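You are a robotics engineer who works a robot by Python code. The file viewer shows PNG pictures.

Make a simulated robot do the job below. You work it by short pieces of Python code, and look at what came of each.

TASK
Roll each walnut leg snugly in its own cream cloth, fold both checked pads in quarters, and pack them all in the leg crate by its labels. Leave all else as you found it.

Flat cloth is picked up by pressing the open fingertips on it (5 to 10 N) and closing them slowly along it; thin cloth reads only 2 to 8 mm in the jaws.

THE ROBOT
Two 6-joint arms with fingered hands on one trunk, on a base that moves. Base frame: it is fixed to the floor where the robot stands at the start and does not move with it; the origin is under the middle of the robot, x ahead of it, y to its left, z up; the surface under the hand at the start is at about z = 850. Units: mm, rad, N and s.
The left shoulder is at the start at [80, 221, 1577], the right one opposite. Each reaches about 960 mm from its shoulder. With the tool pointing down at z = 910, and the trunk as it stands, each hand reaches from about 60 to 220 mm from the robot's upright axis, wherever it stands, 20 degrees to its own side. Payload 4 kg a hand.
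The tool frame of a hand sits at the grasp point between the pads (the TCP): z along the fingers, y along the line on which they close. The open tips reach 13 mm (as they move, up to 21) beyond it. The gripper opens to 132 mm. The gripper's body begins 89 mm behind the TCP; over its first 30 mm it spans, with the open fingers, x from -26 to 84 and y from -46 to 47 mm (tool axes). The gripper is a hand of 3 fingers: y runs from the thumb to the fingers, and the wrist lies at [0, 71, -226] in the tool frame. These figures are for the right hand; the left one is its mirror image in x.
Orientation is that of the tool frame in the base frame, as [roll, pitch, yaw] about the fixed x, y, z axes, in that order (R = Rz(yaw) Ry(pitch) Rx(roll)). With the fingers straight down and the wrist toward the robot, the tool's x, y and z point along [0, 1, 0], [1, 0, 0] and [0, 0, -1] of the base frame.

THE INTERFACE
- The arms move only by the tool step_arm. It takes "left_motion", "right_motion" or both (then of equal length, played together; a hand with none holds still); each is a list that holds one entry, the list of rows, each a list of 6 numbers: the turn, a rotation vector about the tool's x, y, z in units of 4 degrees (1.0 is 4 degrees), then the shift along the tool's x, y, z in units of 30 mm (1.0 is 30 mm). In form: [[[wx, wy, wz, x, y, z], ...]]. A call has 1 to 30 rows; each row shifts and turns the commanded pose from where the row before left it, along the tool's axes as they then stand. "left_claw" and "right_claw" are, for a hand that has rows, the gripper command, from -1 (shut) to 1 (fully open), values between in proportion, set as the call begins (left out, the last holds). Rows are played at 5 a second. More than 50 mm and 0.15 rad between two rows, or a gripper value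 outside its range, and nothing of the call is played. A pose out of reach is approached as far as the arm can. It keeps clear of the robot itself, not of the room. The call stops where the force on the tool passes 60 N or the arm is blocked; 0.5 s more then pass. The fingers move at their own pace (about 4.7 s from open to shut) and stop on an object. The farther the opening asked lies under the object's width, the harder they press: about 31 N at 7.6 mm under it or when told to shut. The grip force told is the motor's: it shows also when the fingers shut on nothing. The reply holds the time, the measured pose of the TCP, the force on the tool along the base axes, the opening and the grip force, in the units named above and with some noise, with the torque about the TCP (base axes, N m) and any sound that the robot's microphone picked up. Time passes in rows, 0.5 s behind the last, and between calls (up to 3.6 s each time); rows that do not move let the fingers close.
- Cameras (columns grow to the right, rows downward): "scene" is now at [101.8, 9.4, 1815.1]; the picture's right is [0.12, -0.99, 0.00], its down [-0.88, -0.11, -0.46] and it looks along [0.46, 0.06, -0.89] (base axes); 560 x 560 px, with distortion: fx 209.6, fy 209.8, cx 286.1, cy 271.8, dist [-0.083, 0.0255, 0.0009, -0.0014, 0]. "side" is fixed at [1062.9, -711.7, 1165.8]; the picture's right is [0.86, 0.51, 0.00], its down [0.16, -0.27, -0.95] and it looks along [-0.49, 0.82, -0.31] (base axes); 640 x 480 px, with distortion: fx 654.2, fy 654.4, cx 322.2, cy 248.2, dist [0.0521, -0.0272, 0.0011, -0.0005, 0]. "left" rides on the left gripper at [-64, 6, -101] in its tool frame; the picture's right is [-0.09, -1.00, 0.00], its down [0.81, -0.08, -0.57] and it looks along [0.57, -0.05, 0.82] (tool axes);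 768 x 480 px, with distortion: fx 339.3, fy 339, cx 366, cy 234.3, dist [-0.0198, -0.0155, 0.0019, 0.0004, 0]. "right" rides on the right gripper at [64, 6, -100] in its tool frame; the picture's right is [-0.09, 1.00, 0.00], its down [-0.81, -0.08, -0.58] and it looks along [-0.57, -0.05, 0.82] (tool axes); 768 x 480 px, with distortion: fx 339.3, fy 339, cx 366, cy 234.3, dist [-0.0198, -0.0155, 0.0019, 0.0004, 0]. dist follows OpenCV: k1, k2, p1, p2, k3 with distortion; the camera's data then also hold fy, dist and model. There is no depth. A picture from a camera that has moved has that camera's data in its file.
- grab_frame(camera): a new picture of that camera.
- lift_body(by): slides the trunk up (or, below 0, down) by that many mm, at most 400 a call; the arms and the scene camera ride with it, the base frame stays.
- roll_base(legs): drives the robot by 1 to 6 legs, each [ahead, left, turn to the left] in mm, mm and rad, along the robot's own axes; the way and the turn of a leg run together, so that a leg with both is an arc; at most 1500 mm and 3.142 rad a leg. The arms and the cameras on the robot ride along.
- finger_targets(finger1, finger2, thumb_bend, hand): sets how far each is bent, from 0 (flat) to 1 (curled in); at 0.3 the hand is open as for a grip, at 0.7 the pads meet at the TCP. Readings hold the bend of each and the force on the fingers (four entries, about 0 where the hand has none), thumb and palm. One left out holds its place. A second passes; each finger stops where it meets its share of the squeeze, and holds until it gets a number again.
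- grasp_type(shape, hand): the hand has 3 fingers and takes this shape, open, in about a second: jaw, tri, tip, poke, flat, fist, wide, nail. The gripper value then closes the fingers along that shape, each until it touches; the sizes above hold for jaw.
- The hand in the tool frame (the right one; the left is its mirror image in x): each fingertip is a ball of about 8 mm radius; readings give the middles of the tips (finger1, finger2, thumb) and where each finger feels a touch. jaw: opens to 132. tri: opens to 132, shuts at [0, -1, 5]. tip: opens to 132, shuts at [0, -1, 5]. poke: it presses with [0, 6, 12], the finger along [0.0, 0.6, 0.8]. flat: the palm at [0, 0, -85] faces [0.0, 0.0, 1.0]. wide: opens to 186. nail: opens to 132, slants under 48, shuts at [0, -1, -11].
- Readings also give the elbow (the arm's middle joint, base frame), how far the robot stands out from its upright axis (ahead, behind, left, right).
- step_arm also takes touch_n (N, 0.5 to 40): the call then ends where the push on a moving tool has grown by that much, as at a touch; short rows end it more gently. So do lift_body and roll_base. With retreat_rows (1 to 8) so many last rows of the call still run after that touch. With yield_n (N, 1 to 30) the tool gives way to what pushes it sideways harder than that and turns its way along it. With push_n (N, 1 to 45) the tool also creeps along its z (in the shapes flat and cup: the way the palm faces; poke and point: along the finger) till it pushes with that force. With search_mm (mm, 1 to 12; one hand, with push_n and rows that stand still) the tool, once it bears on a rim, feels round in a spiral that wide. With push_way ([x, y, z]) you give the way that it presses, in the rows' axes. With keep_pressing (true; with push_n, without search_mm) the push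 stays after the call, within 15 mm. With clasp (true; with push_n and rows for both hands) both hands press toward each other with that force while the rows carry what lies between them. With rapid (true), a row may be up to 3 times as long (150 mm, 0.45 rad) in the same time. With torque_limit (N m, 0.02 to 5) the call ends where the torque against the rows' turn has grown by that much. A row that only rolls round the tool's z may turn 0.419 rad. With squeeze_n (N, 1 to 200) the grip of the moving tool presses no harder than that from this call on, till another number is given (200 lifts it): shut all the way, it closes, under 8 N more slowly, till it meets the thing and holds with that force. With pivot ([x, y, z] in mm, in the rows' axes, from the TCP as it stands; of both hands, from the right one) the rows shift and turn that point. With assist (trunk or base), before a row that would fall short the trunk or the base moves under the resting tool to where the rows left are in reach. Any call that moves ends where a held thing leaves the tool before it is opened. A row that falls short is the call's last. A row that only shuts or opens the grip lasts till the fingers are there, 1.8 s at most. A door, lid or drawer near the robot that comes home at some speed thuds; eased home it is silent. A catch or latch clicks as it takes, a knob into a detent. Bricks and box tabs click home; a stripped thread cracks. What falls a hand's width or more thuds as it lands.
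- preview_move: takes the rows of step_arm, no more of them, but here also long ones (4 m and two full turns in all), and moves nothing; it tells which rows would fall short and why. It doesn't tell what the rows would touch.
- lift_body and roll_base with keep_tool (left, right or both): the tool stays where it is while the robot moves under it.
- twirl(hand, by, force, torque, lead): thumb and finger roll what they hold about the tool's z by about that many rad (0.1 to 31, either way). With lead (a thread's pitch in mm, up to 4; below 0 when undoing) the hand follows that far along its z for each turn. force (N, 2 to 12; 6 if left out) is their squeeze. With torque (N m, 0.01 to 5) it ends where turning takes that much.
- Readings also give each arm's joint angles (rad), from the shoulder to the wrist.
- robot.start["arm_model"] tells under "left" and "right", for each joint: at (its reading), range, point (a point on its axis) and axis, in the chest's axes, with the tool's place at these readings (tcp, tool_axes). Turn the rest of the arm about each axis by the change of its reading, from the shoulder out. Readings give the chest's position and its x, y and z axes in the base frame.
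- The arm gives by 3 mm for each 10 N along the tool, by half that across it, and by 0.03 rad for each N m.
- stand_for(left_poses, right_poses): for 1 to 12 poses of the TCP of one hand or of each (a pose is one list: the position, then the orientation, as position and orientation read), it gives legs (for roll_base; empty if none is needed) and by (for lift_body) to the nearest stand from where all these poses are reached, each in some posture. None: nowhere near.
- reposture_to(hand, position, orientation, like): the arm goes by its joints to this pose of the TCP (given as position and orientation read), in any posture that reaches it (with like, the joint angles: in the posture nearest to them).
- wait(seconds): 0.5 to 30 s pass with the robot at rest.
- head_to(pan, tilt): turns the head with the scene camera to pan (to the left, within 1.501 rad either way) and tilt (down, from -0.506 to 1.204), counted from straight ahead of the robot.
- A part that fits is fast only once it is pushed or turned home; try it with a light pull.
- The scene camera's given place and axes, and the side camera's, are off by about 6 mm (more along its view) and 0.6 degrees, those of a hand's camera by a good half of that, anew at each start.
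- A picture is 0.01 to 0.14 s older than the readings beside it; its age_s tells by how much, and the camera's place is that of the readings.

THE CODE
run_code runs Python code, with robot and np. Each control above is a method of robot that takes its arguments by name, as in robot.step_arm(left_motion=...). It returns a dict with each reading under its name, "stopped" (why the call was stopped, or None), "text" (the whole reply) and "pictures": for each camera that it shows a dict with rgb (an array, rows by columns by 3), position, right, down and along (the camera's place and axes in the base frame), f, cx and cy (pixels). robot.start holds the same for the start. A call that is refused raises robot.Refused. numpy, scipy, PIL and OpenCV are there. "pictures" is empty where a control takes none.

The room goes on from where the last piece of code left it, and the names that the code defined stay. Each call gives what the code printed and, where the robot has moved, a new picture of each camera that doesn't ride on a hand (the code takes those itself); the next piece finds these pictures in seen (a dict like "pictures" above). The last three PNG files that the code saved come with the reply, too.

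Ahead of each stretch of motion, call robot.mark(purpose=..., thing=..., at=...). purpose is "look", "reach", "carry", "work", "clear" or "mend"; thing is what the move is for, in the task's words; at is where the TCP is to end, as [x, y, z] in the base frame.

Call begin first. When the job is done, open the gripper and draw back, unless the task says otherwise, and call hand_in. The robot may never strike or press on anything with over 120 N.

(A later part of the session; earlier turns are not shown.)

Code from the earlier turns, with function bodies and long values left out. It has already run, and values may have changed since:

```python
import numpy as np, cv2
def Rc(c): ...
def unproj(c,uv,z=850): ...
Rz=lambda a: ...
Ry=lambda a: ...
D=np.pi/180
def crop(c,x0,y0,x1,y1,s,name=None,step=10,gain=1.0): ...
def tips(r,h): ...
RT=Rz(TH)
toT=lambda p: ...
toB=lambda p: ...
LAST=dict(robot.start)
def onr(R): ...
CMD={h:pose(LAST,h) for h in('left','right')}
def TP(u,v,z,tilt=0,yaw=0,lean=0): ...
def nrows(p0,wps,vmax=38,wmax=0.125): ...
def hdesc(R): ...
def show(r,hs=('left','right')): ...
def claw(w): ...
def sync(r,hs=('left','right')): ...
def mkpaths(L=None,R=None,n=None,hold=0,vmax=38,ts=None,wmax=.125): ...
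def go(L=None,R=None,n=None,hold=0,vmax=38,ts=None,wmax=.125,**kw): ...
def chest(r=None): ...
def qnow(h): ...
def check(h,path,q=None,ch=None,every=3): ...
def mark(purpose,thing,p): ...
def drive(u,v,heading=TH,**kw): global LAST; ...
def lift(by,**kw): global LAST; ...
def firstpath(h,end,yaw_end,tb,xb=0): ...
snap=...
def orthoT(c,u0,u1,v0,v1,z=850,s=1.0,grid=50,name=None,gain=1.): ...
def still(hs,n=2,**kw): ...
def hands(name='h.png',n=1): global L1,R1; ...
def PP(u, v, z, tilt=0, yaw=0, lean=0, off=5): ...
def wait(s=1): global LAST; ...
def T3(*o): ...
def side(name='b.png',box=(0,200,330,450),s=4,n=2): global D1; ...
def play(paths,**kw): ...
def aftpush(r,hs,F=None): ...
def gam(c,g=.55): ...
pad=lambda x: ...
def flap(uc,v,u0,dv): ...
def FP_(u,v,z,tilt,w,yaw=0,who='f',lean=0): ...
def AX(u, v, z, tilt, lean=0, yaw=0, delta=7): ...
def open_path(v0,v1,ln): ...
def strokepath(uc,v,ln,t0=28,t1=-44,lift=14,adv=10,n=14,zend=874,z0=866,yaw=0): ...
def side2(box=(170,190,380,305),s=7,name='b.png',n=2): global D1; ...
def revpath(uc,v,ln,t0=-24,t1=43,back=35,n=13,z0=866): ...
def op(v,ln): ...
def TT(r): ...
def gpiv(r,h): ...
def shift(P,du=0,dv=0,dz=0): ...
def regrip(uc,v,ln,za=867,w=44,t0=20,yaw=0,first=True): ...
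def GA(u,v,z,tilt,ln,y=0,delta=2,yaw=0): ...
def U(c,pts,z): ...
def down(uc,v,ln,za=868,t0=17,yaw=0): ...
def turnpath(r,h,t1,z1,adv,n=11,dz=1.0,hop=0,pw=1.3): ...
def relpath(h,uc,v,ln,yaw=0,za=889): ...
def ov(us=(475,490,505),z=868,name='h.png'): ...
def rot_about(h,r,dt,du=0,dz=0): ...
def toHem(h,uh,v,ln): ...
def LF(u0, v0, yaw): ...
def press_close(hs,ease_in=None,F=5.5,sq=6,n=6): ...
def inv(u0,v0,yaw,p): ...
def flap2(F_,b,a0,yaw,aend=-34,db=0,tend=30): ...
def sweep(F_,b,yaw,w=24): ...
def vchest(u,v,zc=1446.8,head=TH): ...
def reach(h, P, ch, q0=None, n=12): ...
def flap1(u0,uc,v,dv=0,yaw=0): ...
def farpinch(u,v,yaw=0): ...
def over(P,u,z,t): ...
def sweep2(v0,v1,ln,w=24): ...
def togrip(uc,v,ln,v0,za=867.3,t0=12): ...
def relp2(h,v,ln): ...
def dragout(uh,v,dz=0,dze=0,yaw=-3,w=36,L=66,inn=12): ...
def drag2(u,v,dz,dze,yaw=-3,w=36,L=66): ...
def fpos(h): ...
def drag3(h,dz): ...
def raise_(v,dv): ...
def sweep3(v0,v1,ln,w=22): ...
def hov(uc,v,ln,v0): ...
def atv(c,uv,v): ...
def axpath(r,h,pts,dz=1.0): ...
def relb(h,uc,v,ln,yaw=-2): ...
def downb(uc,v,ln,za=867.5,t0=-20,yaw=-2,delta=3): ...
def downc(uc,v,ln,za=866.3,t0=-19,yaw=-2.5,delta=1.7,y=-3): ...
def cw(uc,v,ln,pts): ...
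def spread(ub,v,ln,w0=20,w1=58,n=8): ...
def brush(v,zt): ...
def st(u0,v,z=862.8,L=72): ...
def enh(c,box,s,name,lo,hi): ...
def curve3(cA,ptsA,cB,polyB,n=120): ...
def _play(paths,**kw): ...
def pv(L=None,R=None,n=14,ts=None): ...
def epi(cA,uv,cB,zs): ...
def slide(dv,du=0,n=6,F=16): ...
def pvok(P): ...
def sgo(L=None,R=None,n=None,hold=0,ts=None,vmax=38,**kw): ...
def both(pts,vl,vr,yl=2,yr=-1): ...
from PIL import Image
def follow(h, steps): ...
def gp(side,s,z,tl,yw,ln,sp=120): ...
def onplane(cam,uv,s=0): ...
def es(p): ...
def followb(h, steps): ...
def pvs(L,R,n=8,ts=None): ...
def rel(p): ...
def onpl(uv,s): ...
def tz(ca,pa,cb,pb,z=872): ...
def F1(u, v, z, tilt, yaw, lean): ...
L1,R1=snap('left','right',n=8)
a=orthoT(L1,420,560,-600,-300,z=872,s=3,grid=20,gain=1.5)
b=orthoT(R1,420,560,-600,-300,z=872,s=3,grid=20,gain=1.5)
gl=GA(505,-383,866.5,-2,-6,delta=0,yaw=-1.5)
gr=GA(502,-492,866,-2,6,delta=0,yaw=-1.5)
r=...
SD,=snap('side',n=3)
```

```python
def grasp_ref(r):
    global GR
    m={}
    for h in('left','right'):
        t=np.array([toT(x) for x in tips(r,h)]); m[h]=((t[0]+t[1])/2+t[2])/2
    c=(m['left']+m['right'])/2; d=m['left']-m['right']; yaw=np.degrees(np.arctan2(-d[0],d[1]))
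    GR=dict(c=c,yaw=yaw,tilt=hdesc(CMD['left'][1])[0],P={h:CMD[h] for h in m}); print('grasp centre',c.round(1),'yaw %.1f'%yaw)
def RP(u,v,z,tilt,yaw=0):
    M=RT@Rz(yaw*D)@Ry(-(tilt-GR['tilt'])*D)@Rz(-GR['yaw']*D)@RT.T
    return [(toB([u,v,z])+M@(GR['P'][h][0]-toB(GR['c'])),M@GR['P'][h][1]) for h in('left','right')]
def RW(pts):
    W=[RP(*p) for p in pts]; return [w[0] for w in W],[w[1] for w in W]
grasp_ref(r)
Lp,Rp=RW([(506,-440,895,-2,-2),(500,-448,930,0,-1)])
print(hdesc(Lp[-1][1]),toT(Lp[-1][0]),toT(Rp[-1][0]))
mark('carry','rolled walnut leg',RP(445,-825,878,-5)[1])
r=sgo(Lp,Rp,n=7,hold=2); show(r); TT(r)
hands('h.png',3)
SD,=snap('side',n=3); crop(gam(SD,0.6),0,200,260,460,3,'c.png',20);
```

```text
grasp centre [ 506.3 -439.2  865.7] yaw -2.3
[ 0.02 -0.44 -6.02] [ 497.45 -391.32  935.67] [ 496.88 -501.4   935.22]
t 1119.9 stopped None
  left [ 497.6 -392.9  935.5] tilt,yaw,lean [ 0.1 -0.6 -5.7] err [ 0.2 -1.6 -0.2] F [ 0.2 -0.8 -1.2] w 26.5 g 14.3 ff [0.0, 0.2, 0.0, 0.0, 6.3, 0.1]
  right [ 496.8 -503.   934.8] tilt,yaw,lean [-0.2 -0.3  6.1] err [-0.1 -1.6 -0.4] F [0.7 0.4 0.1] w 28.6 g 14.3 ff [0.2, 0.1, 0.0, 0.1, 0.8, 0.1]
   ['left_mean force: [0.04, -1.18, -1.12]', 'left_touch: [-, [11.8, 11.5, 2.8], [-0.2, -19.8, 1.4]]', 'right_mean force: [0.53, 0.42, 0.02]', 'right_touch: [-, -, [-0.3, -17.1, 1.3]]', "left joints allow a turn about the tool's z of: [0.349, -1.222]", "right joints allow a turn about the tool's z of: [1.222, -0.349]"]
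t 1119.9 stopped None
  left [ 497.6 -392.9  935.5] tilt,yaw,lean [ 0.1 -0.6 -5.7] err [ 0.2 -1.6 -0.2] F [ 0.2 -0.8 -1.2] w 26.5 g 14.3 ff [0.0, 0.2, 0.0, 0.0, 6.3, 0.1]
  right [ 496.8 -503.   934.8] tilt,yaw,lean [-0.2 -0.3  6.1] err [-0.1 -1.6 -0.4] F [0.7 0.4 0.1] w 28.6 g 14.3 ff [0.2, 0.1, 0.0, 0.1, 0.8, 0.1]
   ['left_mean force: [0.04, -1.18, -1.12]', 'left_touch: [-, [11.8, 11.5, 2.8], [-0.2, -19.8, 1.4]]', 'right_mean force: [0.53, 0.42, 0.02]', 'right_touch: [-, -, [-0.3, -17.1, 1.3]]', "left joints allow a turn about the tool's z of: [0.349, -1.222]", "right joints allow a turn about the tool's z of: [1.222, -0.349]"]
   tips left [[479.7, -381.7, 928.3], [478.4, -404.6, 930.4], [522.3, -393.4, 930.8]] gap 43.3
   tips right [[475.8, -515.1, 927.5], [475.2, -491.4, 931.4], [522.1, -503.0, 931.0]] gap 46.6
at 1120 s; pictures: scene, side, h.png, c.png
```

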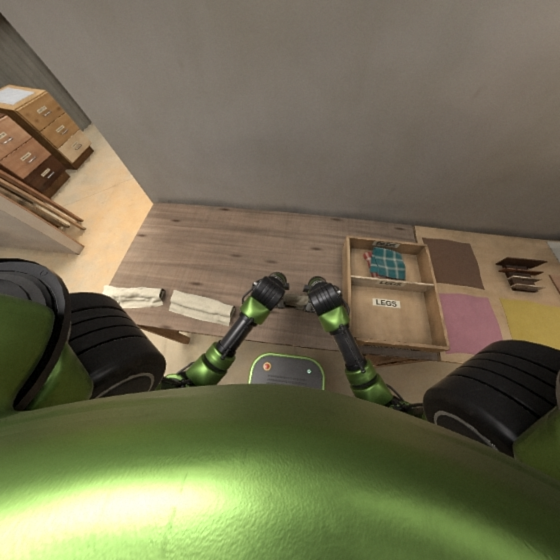

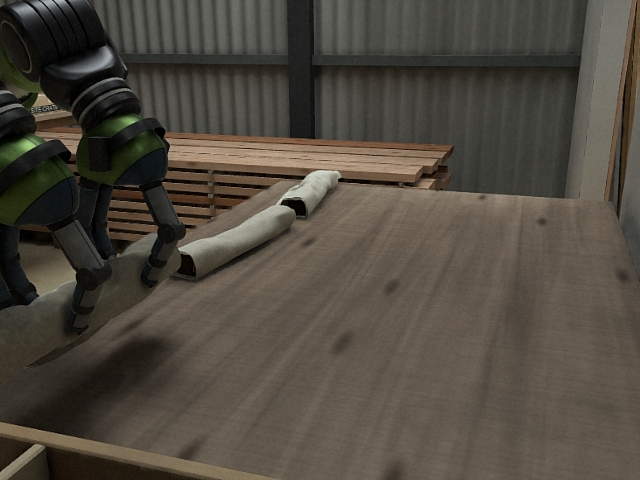

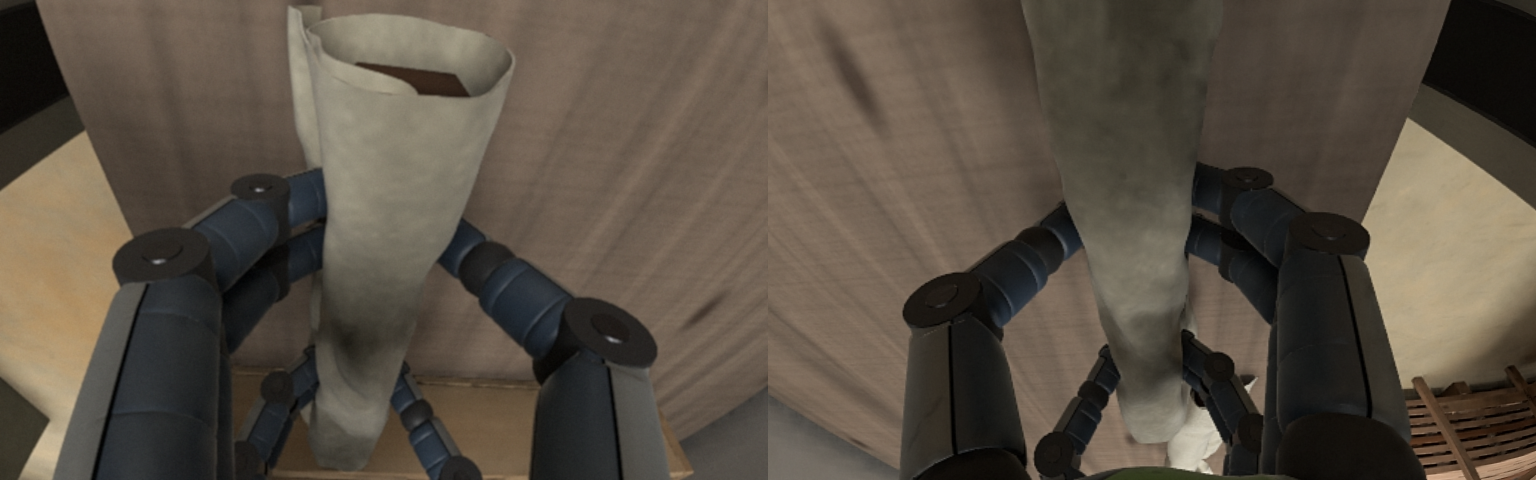

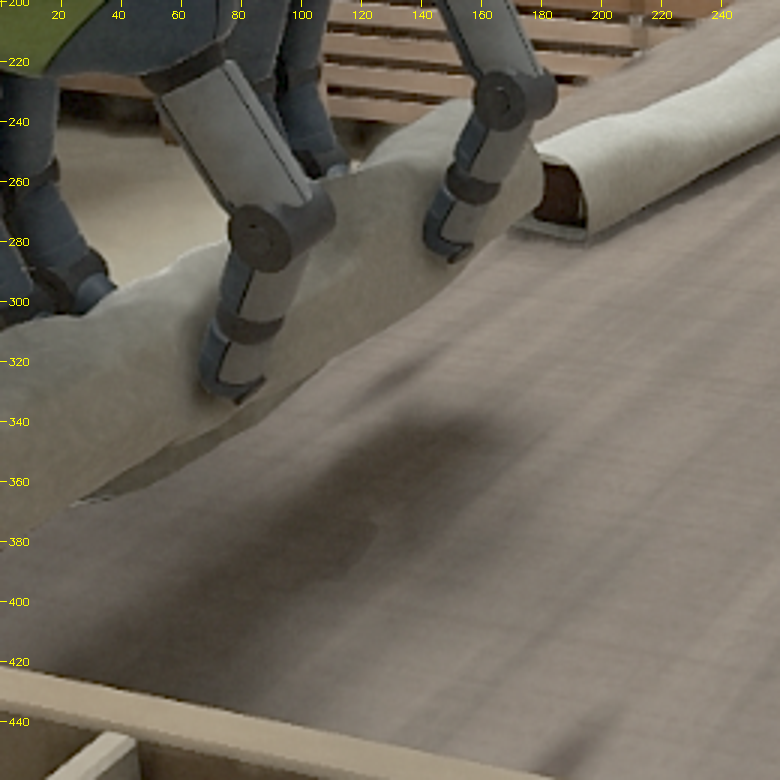

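```python
def atu(c,uv,u):
    p=toT(c['position']); q=toT(unproj(c,[uv],850.)[0]); return (p+(q-p)*(u-p[0])/(q[0]-p[0])).round(1)
for uv in [(25,367),(60,353),(100,327)]: print([atu(SD,uv,u).tolist() for u in (480,495,510)])
Lp,Rp=RW([(505,-460,975,1,0),(510,-490,1003,2,0)])
r=sgo(Lp,Rp,n=7); show(r)
if not r['stopped']:
    r=drive(122,-780)
hands('h.png',4)
```

```text
[[480.0, -523.0, 892.1], [495.0, -538.1, 902.2], [510.0, -553.1, 912.4]]
[[480.0, -480.6, 884.2], [495.0, -497.3, 894.7], [510.0, -513.9, 905.1]]
[[480.0, -421.8, 883.8], [495.0, -440.7, 894.2], [510.0, -459.6, 904.7]]
t 1122.3 stopped None
  left [ 506.5 -434.8 1008.2] tilt,yaw,lean [ 1.9  0.2 -5.6] err [ 0.2 -1.4 -0.3] F [-0.8 -0.3 -1. ] w 26.5 g 14.0 ff [0.0, 0.3, 0.1, 0.1, 6.2, 0.0]
  right [ 508.3 -545.  1007.7] tilt,yaw,lean [1.7 1.  6.1] err [ 0.6 -1.5 -0.4] F [ 1.2 -0.1 -0.2] w 28.9 g 14.3 ff [0.3, 0.0, 0.0, 0.0, 0.7, 0.0]
   ['left_touch: [-, [11.4, 12.2, 1.9], [-0.3, -18.1, 0.7]]', 'right_touch: [-, -, [0.2, -17.5, 0.8]]', "left joints allow a turn about the tool's z of: [0.349, -0.873]", "right joints allow a turn about the tool's z of: [1.047, -0.175]"]
t 1122.3 stopped None
  left [ 506.5 -434.8 1008.2] tilt,yaw,lean [ 1.9  0.2 -5.6] err [ 0.2 -1.4 -0.3] F [-0.8 -0.3 -1. ] w 26.5 g 14.0 ff [0.0, 0.3, 0.1, 0.1, 6.2, 0.0]
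  right [ 508.3 -545.  1007.7] tilt,yaw,lean [1.7 1.  6.1] err [ 0.6 -1.5 -0.4] F [ 1.2 -0.1 -0.2] w 28.9 g 14.3 ff [0.3, 0.0, 0.0, 0.0, 0.7, 0.0]
   ['left_touch: [-, [11.4, 12.2, 1.9], [-0.3, -18.1, 0.7]]', 'right_touch: [-, -, [0.2, -17.5, 0.8]]', "left joints allow a turn about the tool's z of: [0.349, -0.873]", "right joints allow a turn about the tool's z of: [1.047, -0.175]"]
base [ 124.74 -775.69] 0.224
t 1133.5 stopped None
  left [ 506.7 -758.4 1008.2] tilt,yaw,lean [ 1.9  0.4 -5.6] err [0. 0. 0.] F [-0.7  0.5 -1.2] w 26.5 g 14.1 ff [0.0, 0.1, 0.0, 0.1, 5.5, 0.0]
  right [ 508.7 -868.7 1007.6] tilt,yaw,lean [1.7 1.1 6.2] err [0. 0. 0.] F [ 1.1 -0.9 -0.1] w 26.8 g 13.9 ff [0.0, 0.1, 0.0, 0.0, 0.1, 0.0]
   ['left_touch: [-, -, [-0.2, -18.3, 0.6]]']
at 1134 s; pictures: scene, side, h.png
```

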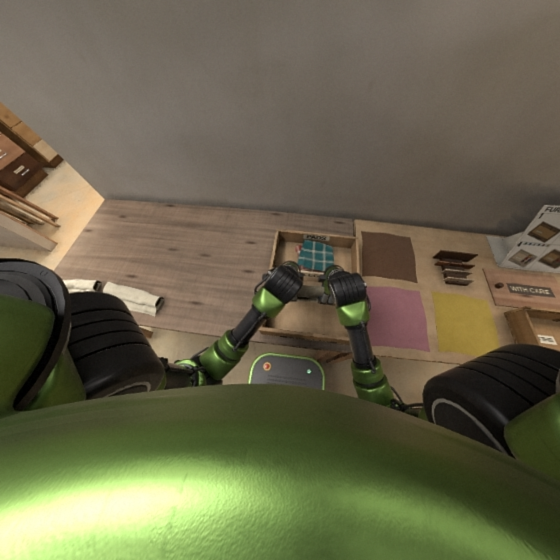

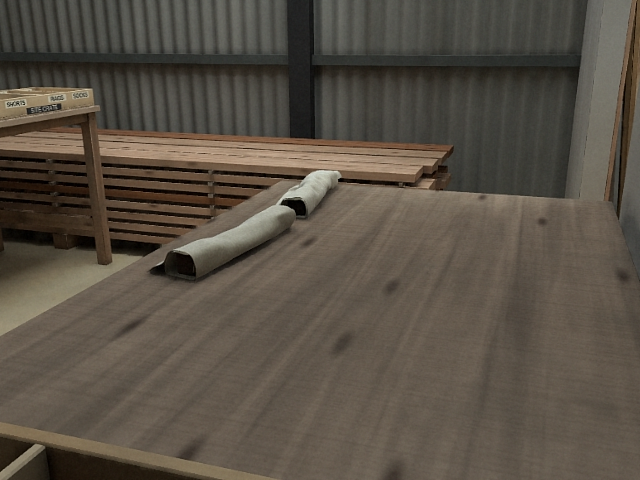

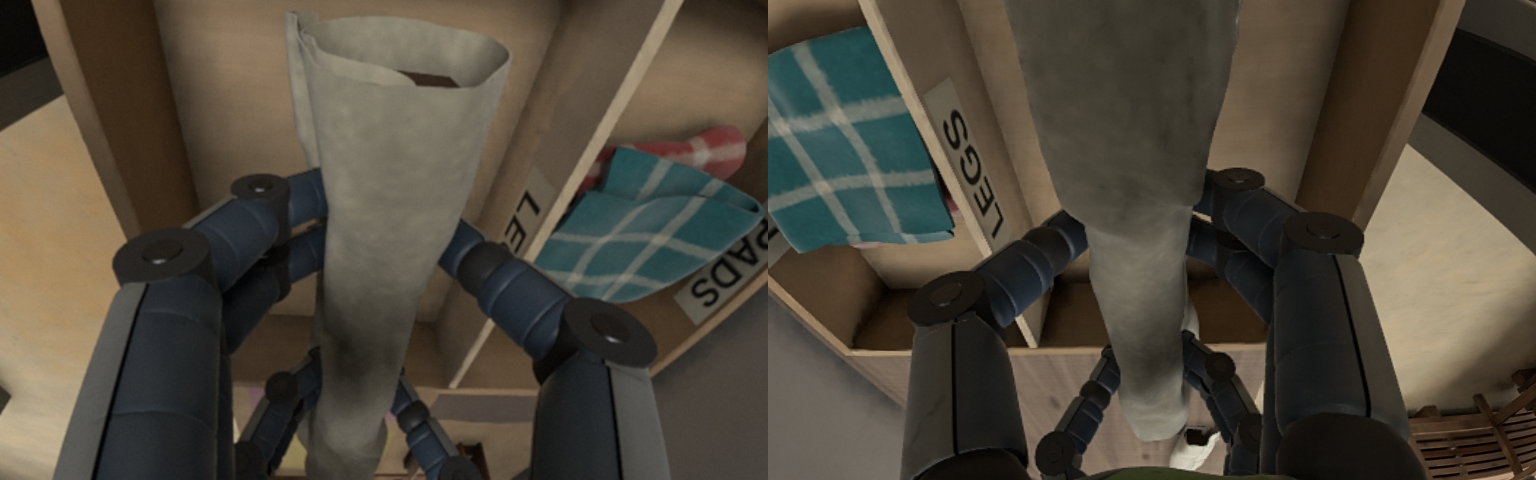

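```python
TT(LAST)
a=orthoT(L1,340,680,-1050,-630,z=858,s=2,grid=20,gain=1.6); b=orthoT(R1,340,680,-1050,-630,z=858,s=2,grid=20,gain=1.6)
Image.fromarray(np.hstack([a,b])).save('a.png')
a=orthoT(L1,340,680,-1050,-630,z=935,s=2,grid=20,gain=1.6); b=orthoT(R1,340,680,-1050,-630,z=935,s=2,grid=20,gain=1.6)
Image.fromarray(np.hstack([a,b])).save('b.png')
S1,=snap('scene',n=5); crop(S1,230,210,400,420,5,'c.png',20,1.3);
```

```text
tips left [[488.7, -747.6, 1000.5], [487.8, -770.9, 1003.6], [531.3, -758.3, 1006.2]] gap 43.1
   tips right [[492.3, -880.6, 1001.0], [489.7, -856.7, 1003.6], [531.3, -868.4, 1005.2]] gap 40.4
at 1134 s; pictures: a.png, b.png, c.png
```

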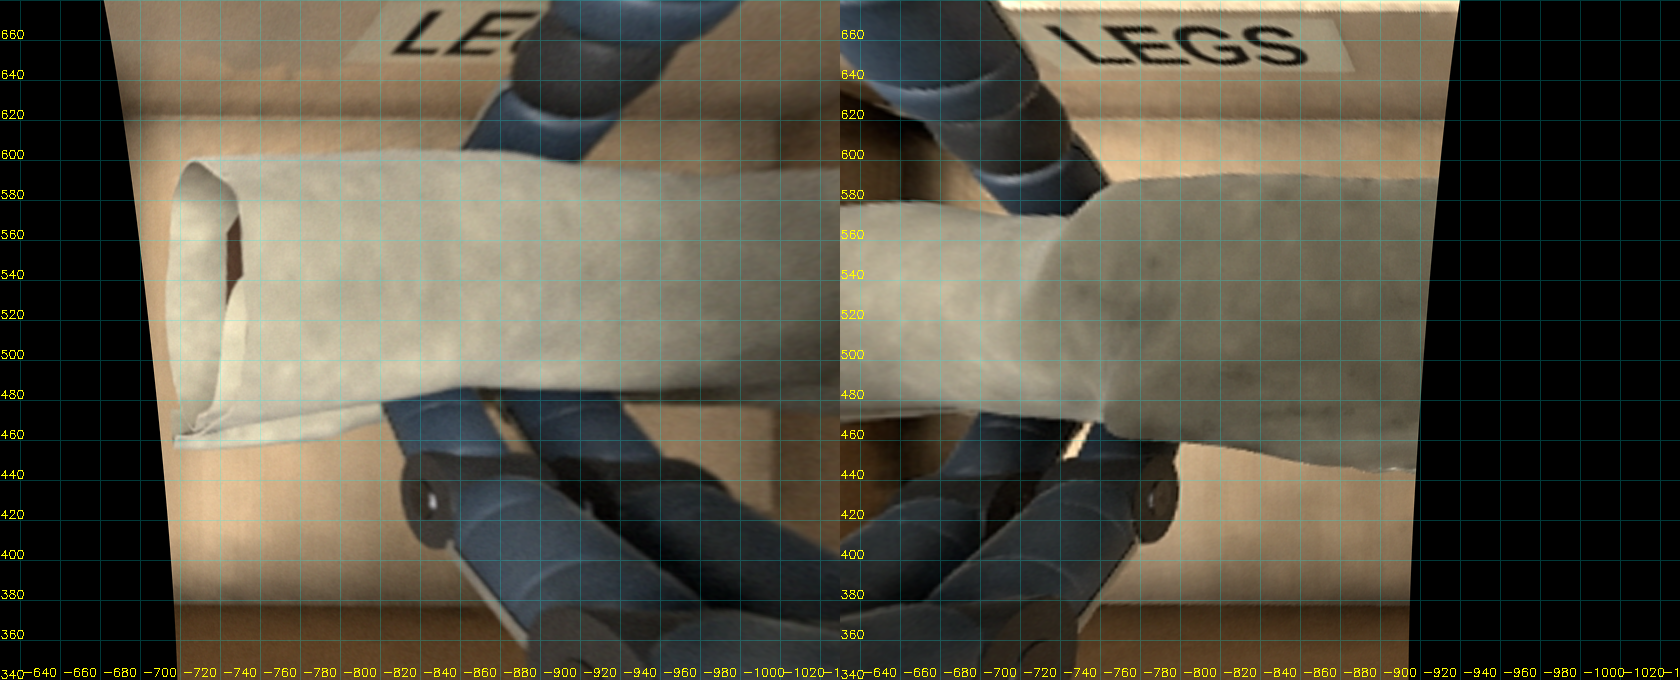

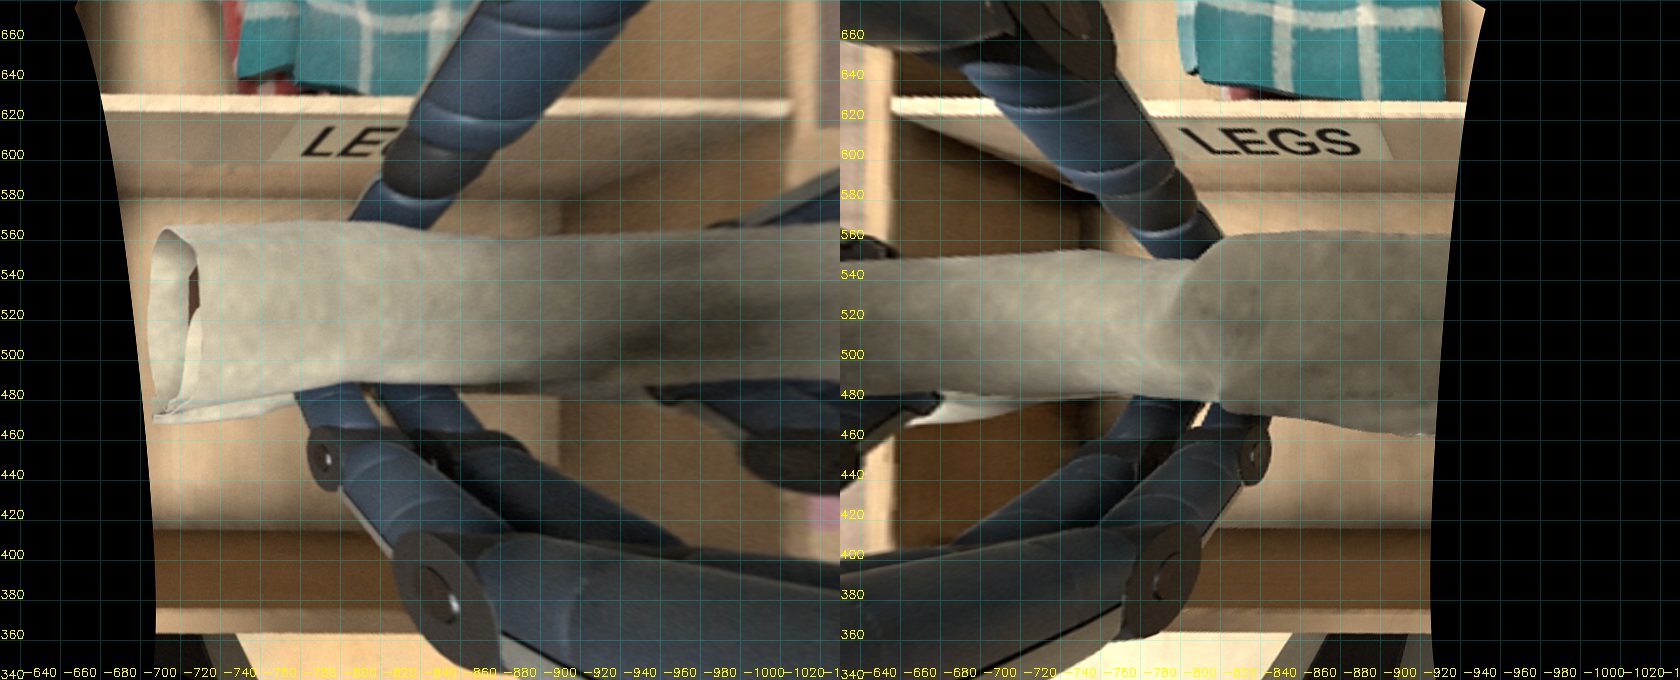

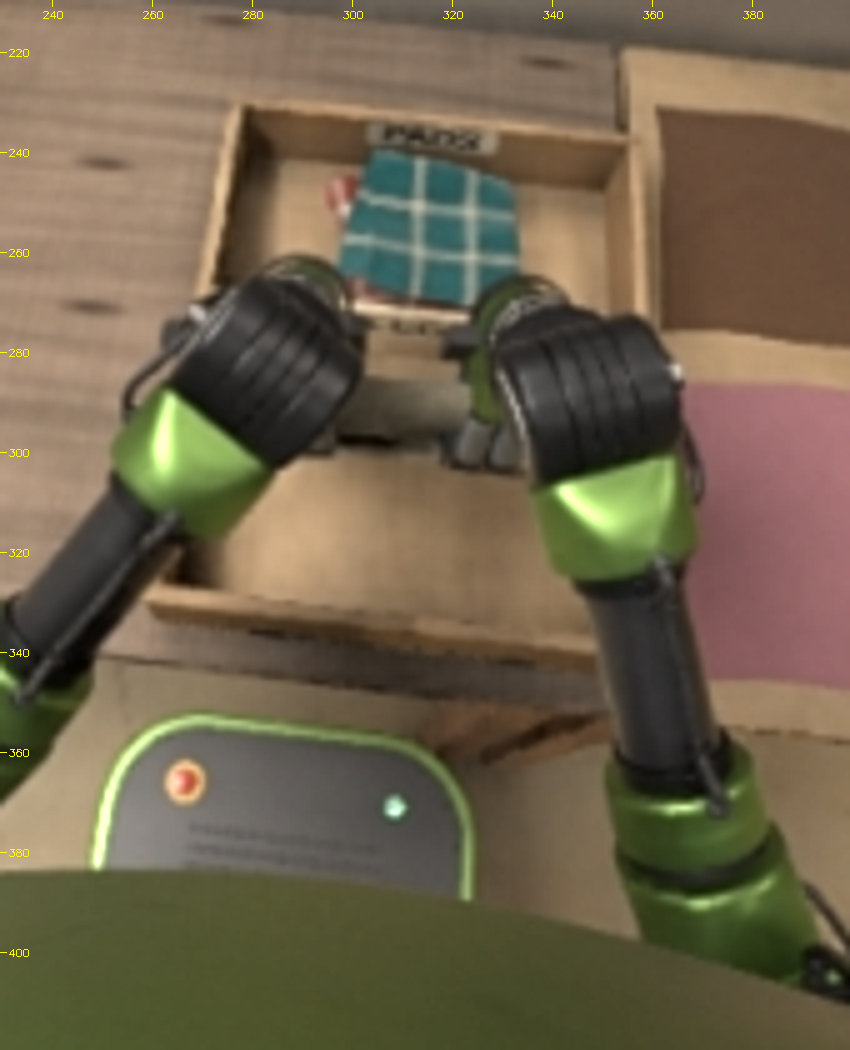

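```python
grasp_ref(LAST)
Lp,Rp=RW([(503,-820,955,6,0),(490,-824,908,9,0)]); Rp=[shift(Rp[0],0,0,-3),shift(Rp[1],0,0,-5)]
L2,R2=RW([(465,-825,887,3,0),(438,-825,877,-6,0)]); R2=[shift(R2[0],0,0,-6),shift(R2[1],0,0,-6)]
print(pvs(Lp+L2,Rp+R2,16))
r=sgo(Lp,Rp,n=8,squeeze_n=10); show(r); TT(r)
hands('h.png',3)
```

```text
grasp centre [ 510.4 -813.7 1004. ] yaw 0.7
every row is in reach
t 1135.6 stopped None
  left [ 485.6 -767.8  911.8] tilt,yaw,lean [ 9.1 -1.  -5.7] err [-0.8  0.9 -0. ] F [-0.3  0.3 -1.7] w 26.3 g 9.8 ff [0.1, 0.1, 0.0, 0.0, 5.1, 0.0]
  right [ 487.3 -878.1  907. ] tilt,yaw,lean [9.  1.3 6.2] err [0.1 0.9 0.7] F [ 0.5 -1.3  0.5] w 23.9 g 10.0 ff [0.0, 0.1, 0.0, 0.0, 0.1, 0.1]
   ['left_touch: [-, -, [0.0, -18.1, 0.5]]', "left joints allow a turn about the tool's z of: [0.524, -1.222]", "right joints allow a turn about the tool's z of: [1.571, -0.175]"]
t 1135.6 stopped None
  left [ 485.6 -767.8  911.8] tilt,yaw,lean [ 9.1 -1.  -5.7] err [-0.8  0.9 -0. ] F [-0.3  0.3 -1.7] w 26.3 g 9.8 ff [0.1, 0.1, 0.0, 0.0, 5.1, 0.0]
  right [ 487.3 -878.1  907. ] tilt,yaw,lean [9.  1.3 6.2] err [0.1 0.9 0.7] F [ 0.5 -1.3  0.5] w 23.9 g 10.0 ff [0.0, 0.1, 0.0, 0.0, 0.1, 0.1]
   ['left_touch: [-, -, [0.0, -18.1, 0.5]]', "left joints allow a turn about the tool's z of: [0.524, -1.222]", "right joints allow a turn about the tool's z of: [1.571, -0.175]"]
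   tips left [[468.9, -756.8, 901.9], [468.2, -780.7, 903.8], [510.3, -768.0, 912.9]] gap 42.8
   tips right [[473.4, -890.0, 897.8], [469.4, -866.3, 900.6], [508.5, -876.9, 907.2]] gap 37.9
at 1136 s; pictures: scene, side, h.png
```

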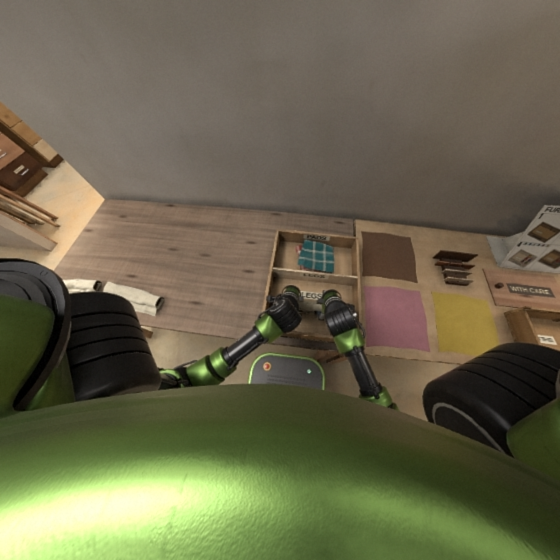

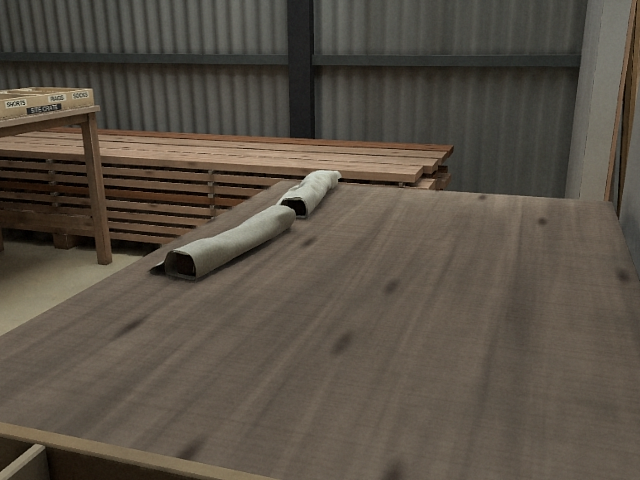

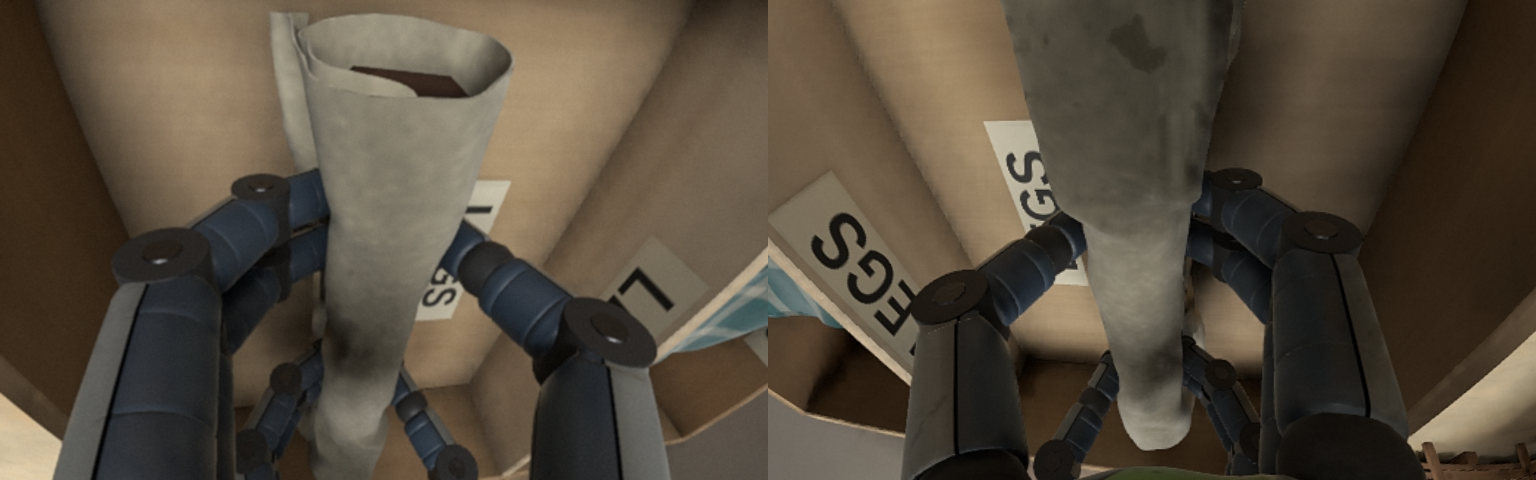

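```python
r=sgo(L2,R2,n=9,touch_n=6); show(r); TT(r)
hands('h.png',3)
```

```text
t 1139.5 stopped None
  left [ 435.6 -768.6  881.3] tilt,yaw,lean [-6.3  0.4 -5.7] err [ 0.1  1.2 -0.3] F [-0.2 -0.2  2. ] w 25.7 g 10.0 ff [0.1, 0.1, 0.0, 0.0, 2.5, 0.1]
  right [ 435.8 -878.7  875. ] tilt,yaw,lean [-6.5 -0.2  6.4] err [-0.3  1.3  0.1] F [ 1.4 -0.8 -1.3] w 7.8 g 10.0 ff [0.0, 0.0, 0.0, 0.0, 0.0, 0.0]
   ['left_touch: [-, -, [-0.2, -17.5, 1.5]]', "left joints allow a turn about the tool's z of: [0.524, -1.047]", "right joints allow a turn about the tool's z of: [1.396, -0.175]"]
t 1139.5 stopped None
  left [ 435.6 -768.6  881.3] tilt,yaw,lean [-6.3  0.4 -5.7] err [ 0.1  1.2 -0.3] F [-0.2 -0.2  2. ] w 25.7 g 10.0 ff [0.1, 0.1, 0.0, 0.0, 2.5, 0.1]
  right [ 435.8 -878.7  875. ] tilt,yaw,lean [-6.5 -0.2  6.4] err [-0.3  1.3  0.1] F [ 1.4 -0.8 -1.3] w 7.8 g 10.0 ff [0.0, 0.0, 0.0, 0.0, 0.0, 0.0]
   ['left_touch: [-, -, [-0.2, -17.5, 1.5]]', "left joints allow a turn about the tool's z of: [0.524, -1.047]", "right joints allow a turn about the tool's z of: [1.396, -0.175]"]
   tips left [[416.9, -757.5, 876.2], [416.7, -781.4, 878.1], [459.7, -768.8, 875.9]] gap 42.8
   tips right [[430.1, -890.1, 870.6], [427.1, -867.0, 873.3], [445.3, -878.2, 872.2]] gap 16.6
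at 1140 s; pictures: scene, side, h.png
```

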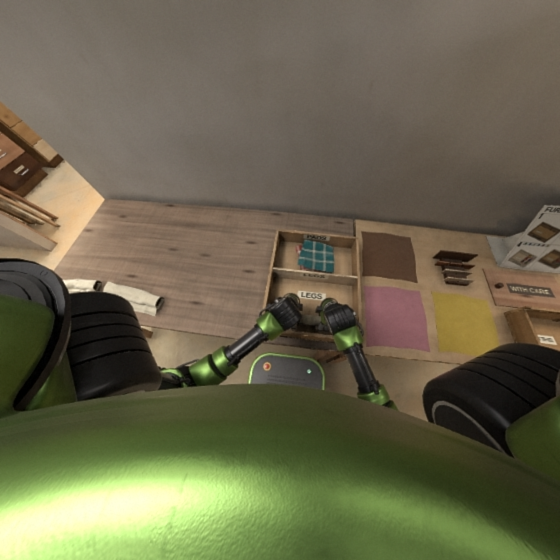

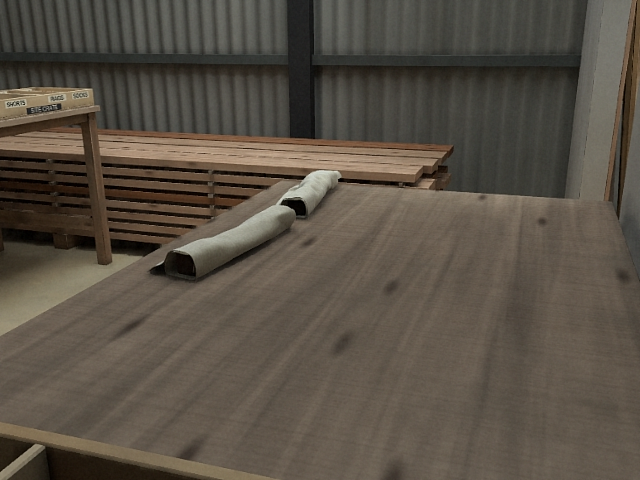

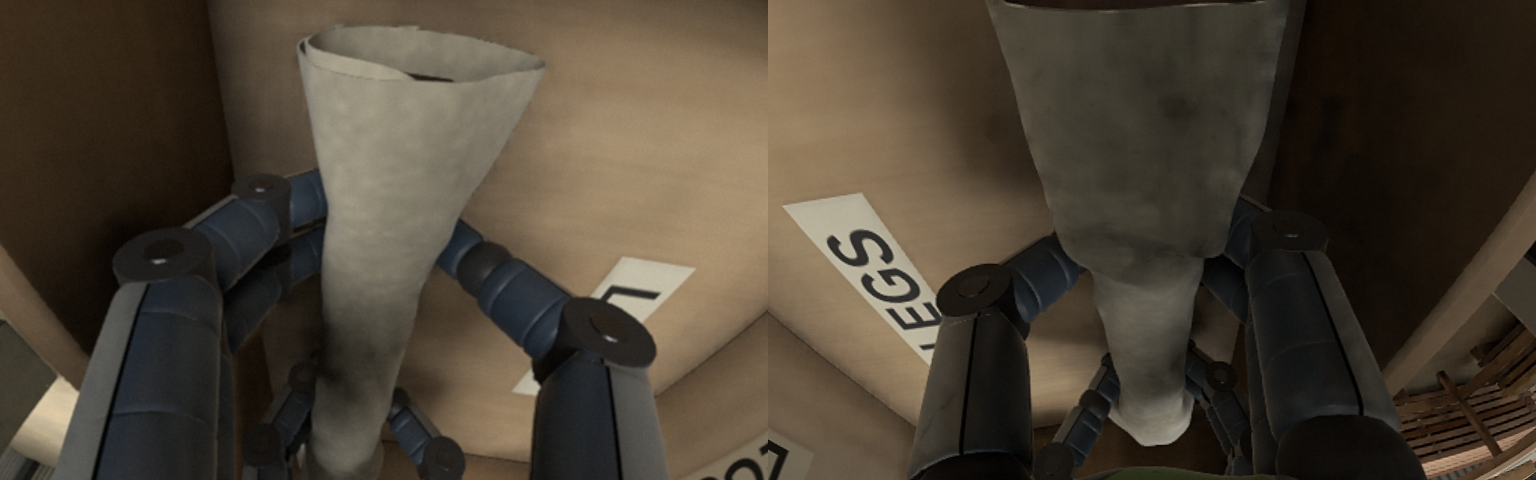

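```python
r=play({'right':[shift(CMD['right'],0,0,-0.3*(i+1)) for i in range(6)]},rw=40); show(r); TT(r)
hands('h.png',3)
```

```text
t 1141.5 stopped None
  right [ 436.1 -878.8  875.5] tilt,yaw,lean [-6.2 -0.2  6.4] err [0.1 1.2 2.4] F [0.8 0.2 5. ] w 30.4 g 1.2 ff [0.1, 0.1, 0.0, 0.0, 4.9, 0.1]
   ['left_touch: [-, -, [0.2, -15.7, -0.6]]', 'right_touch: [-, -, [6.0, -25.0, 13.3]]', "right joints allow a turn about the tool's z of: [1.396, -0.175]"]
t 1141.5 stopped None
  left [ 435.  -768.7  881. ] tilt,yaw,lean [-6.3  0.4 -5.6] err [-0.6  1.  -0.6] F [ 0.3 -0.4 -0.5] w 25.2 g 9.9 ff [0.2, 0.2, 0.0, 0.0, 1.8, 0.0]
  right [ 436.1 -878.8  875.5] tilt,yaw,lean [-6.2 -0.2  6.4] err [0.1 1.2 2.4] F [0.8 0.2 5. ] w 30.4 g 1.2 ff [0.1, 0.1, 0.0, 0.0, 4.9, 0.1]
   ['left_touch: [-, -, [0.2, -15.7, -0.6]]', 'right_touch: [-, -, [6.0, -25.0, 13.3]]', "right joints allow a turn about the tool's z of: [1.396, -0.175]"]
   tips left [[417.4, -757.6, 875.0], [416.1, -781.6, 877.7], [459.0, -769.0, 875.6]] gap 42.1
   tips right [[414.7, -890.5, 871.3], [413.9, -866.5, 874.2], [458.5, -878.7, 869.9]] gap 44.2
at 1142 s; pictures: scene, side, h.png
```

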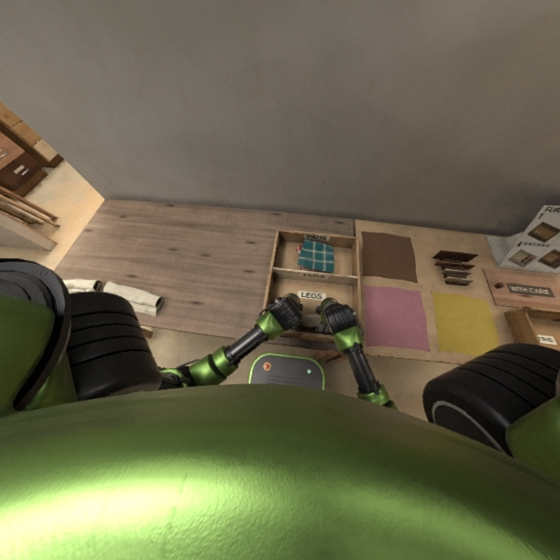

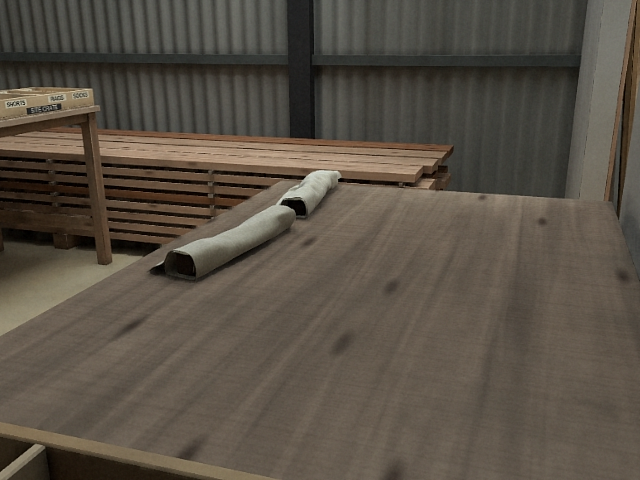

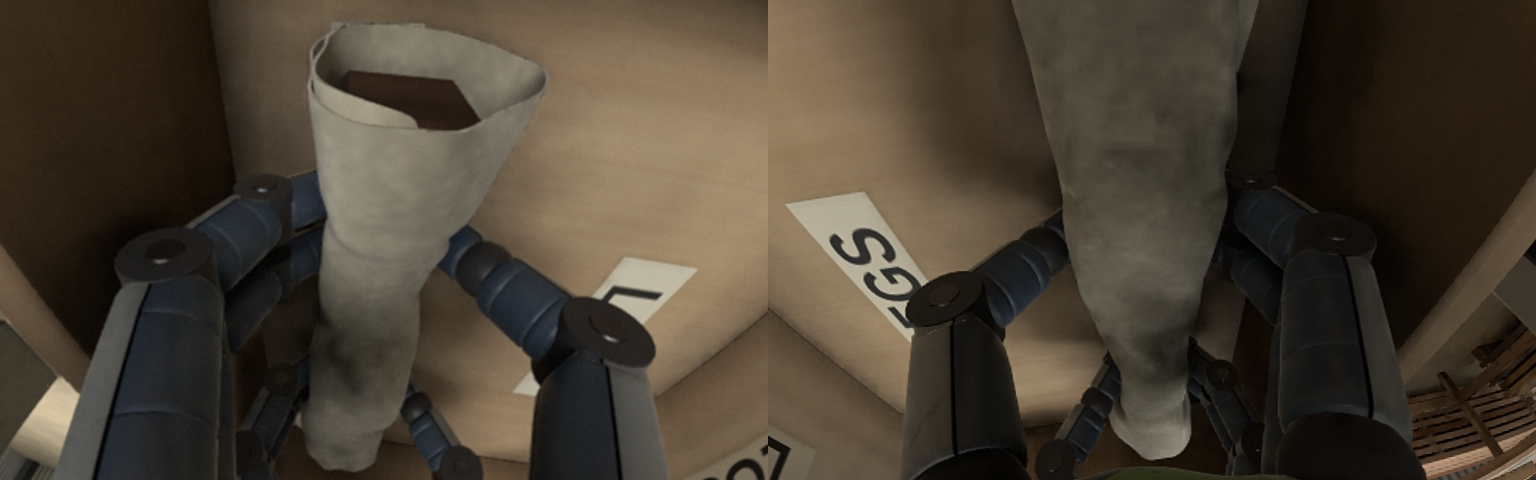

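```python
l0,r0=CMD['left'],CMD['right']
mark('clear','rolled walnut leg',shift(r0,20,0,110))
r=sgo([shift(l0,1,0,0),shift(l0,2,0,3),shift(l0,4,0,45)],[shift(r0,1,0,5),shift(r0,2,0,9),shift(r0,4,0,51)],n=11,ts=[0,3,6,11],lw=50,rw=50); show(r); TT(r)
hands('h.png',3)
```

```text
t 1145.7 stopped None
  left [ 439.6 -769.2  925.3] tilt,yaw,lean [-6.3  0.6 -5.7] err [ 0.   0.6 -1.3] F [ 0.2 -0.  -0.1] w 50.7 g 0.0 ff [0.0, 0.0, 0.1, 0.0, 0.0, 0.1]
  right [ 439.2 -878.7  924.2] tilt,yaw,lean [-6.2 -0.2  6.4] err [-0.8  1.3  0.1] F [ 0.4 -0.8  0.5] w 49.4 g 0.1 ff [0.1, 0.0, 0.1, 0.1, 0.1, 0.0]
   ["left joints allow a turn about the tool's z of: [0.524, -0.873]", "right joints allow a turn about the tool's z of: [1.222, -0.175]"]
t 1145.7 stopped None
  left [ 439.6 -769.2  925.3] tilt,yaw,lean [-6.3  0.6 -5.7] err [ 0.   0.6 -1.3] F [ 0.2 -0.  -0.1] w 50.7 g 0.0 ff [0.0, 0.0, 0.1, 0.0, 0.0, 0.1]
  right [ 439.2 -878.7  924.2] tilt,yaw,lean [-6.2 -0.2  6.4] err [-0.8  1.3  0.1] F [ 0.4 -0.8  0.5] w 49.4 g 0.1 ff [0.1, 0.0, 0.1, 0.1, 0.1, 0.0]
   ["left joints allow a turn about the tool's z of: [0.524, -0.873]", "right joints allow a turn about the tool's z of: [1.222, -0.175]"]
   tips left [[406.3, -757.9, 922.5], [405.4, -782.2, 924.3], [472.6, -769.5, 918.2]] gap 66.9
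   tips right [[406.3, -890.8, 921.4], [407.1, -867.1, 923.9], [472.7, -877.7, 916.9]] gap 66.2
at 1146 s; pictures: scene, side, h.png
```

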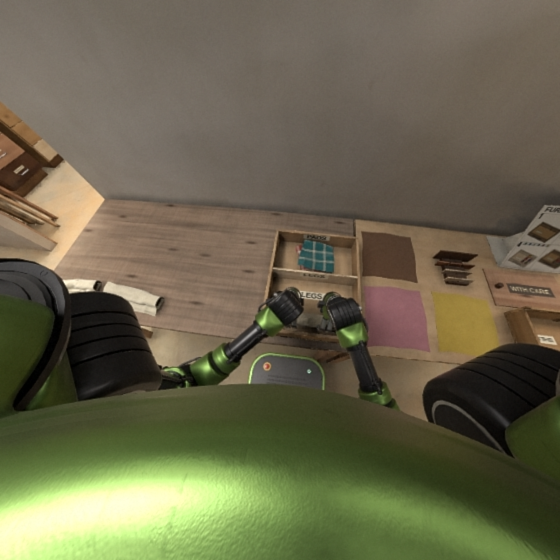

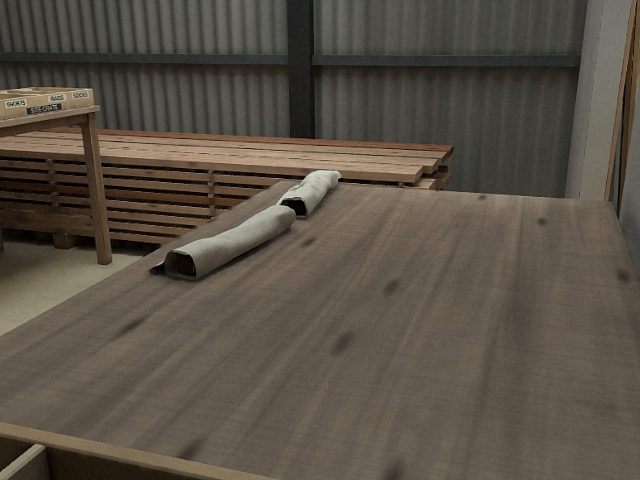

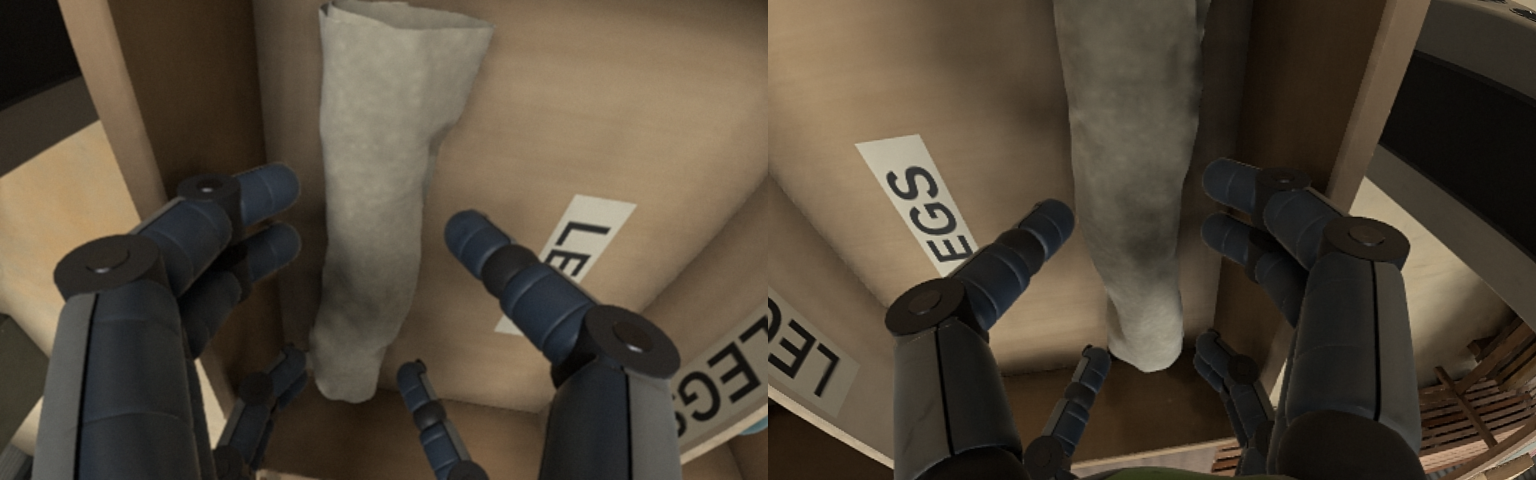

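```python
Lp=[TP(450,-760,965,-4,-1,-6),TP(478,-722,990,-2,-5,-6)]
Rp=[TP(447,-880,965,-4,-2,6),TP(460,-885,990,-2,-8,6)]
print(pvs(Lp,Rp,8))
mark('reach','rolled walnut leg',TP(450,-168,990))
r=sgo(Lp,Rp,n=7,lw=62,rw=62); show(r)
Lc,Rc=snap('left','right',n=4); Sc,=snap('scene',n=4)
Image.fromarray(np.hstack([Lc['rgb'],Rc['rgb']])).save('a.png')
if not r['stopped']:
    r=drive(115,-60)
hands('h.png',4)
```

```text
every row is in reach
t 1147.5 stopped None
  left [ 477.9 -720.8  988.6] tilt,yaw,lean [-2.1 -4.9 -5.9] err [-0.1  1.2 -1.4] F [ 0.8 -0.9 -0.5] w 61.6 g 0.1 ff [0.1, 0.0, 0.0, 0.0, 0.0, 0.0]
  right [ 459.6 -884.1  990.5] tilt,yaw,lean [-1.9 -8.1  5.8] err [-0.4  0.9  0.5] F [-0.   0.3  0.1] w 61.1 g 0.0 ff [0.0, 0.1, 0.1, 0.0, 0.1, 0.1]
   ["left joints allow a turn about the tool's z of: [0.175, -1.047]", "right joints allow a turn about the tool's z of: [0.873, -0.349]"]
t 1147.5 stopped None
  left [ 477.9 -720.8  988.6] tilt,yaw,lean [-2.1 -4.9 -5.9] err [-0.1  1.2 -1.4] F [ 0.8 -0.9 -0.5] w 61.6 g 0.1 ff [0.1, 0.0, 0.0, 0.0, 0.0, 0.0]
  right [ 459.6 -884.1  990.5] tilt,yaw,lean [-1.9 -8.1  5.8] err [-0.4  0.9  0.5] F [-0.   0.3  0.1] w 61.1 g 0.0 ff [0.0, 0.1, 0.1, 0.0, 0.1, 0.1]
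   ["left joints allow a turn about the tool's z of: [0.175, -1.047]", "right joints allow a turn about the tool's z of: [0.873, -0.349]"]
Traceback (most recent call last):
  File "code485", line 6, in <module>
    Lc,Rc=snap('left','right',n=4); Sc,=snap('scene',n=4)
                                        ~~~~^^^^^^^^^^^^^
  File "code11", line 16, in snap
    return [corr(avgframe(c,n),c) for c in cams]
            ~~~~^^^^^^^^^^^^^^^^^
  File "code8", line 6, in corr
    if 'raw' not in c: c['raw']=(np.array(c['position'],float),Rc(c))
                                                               ~~^^^
TypeError: 'dict' object is not callable
at 1148 s; pictures: scene, side
```

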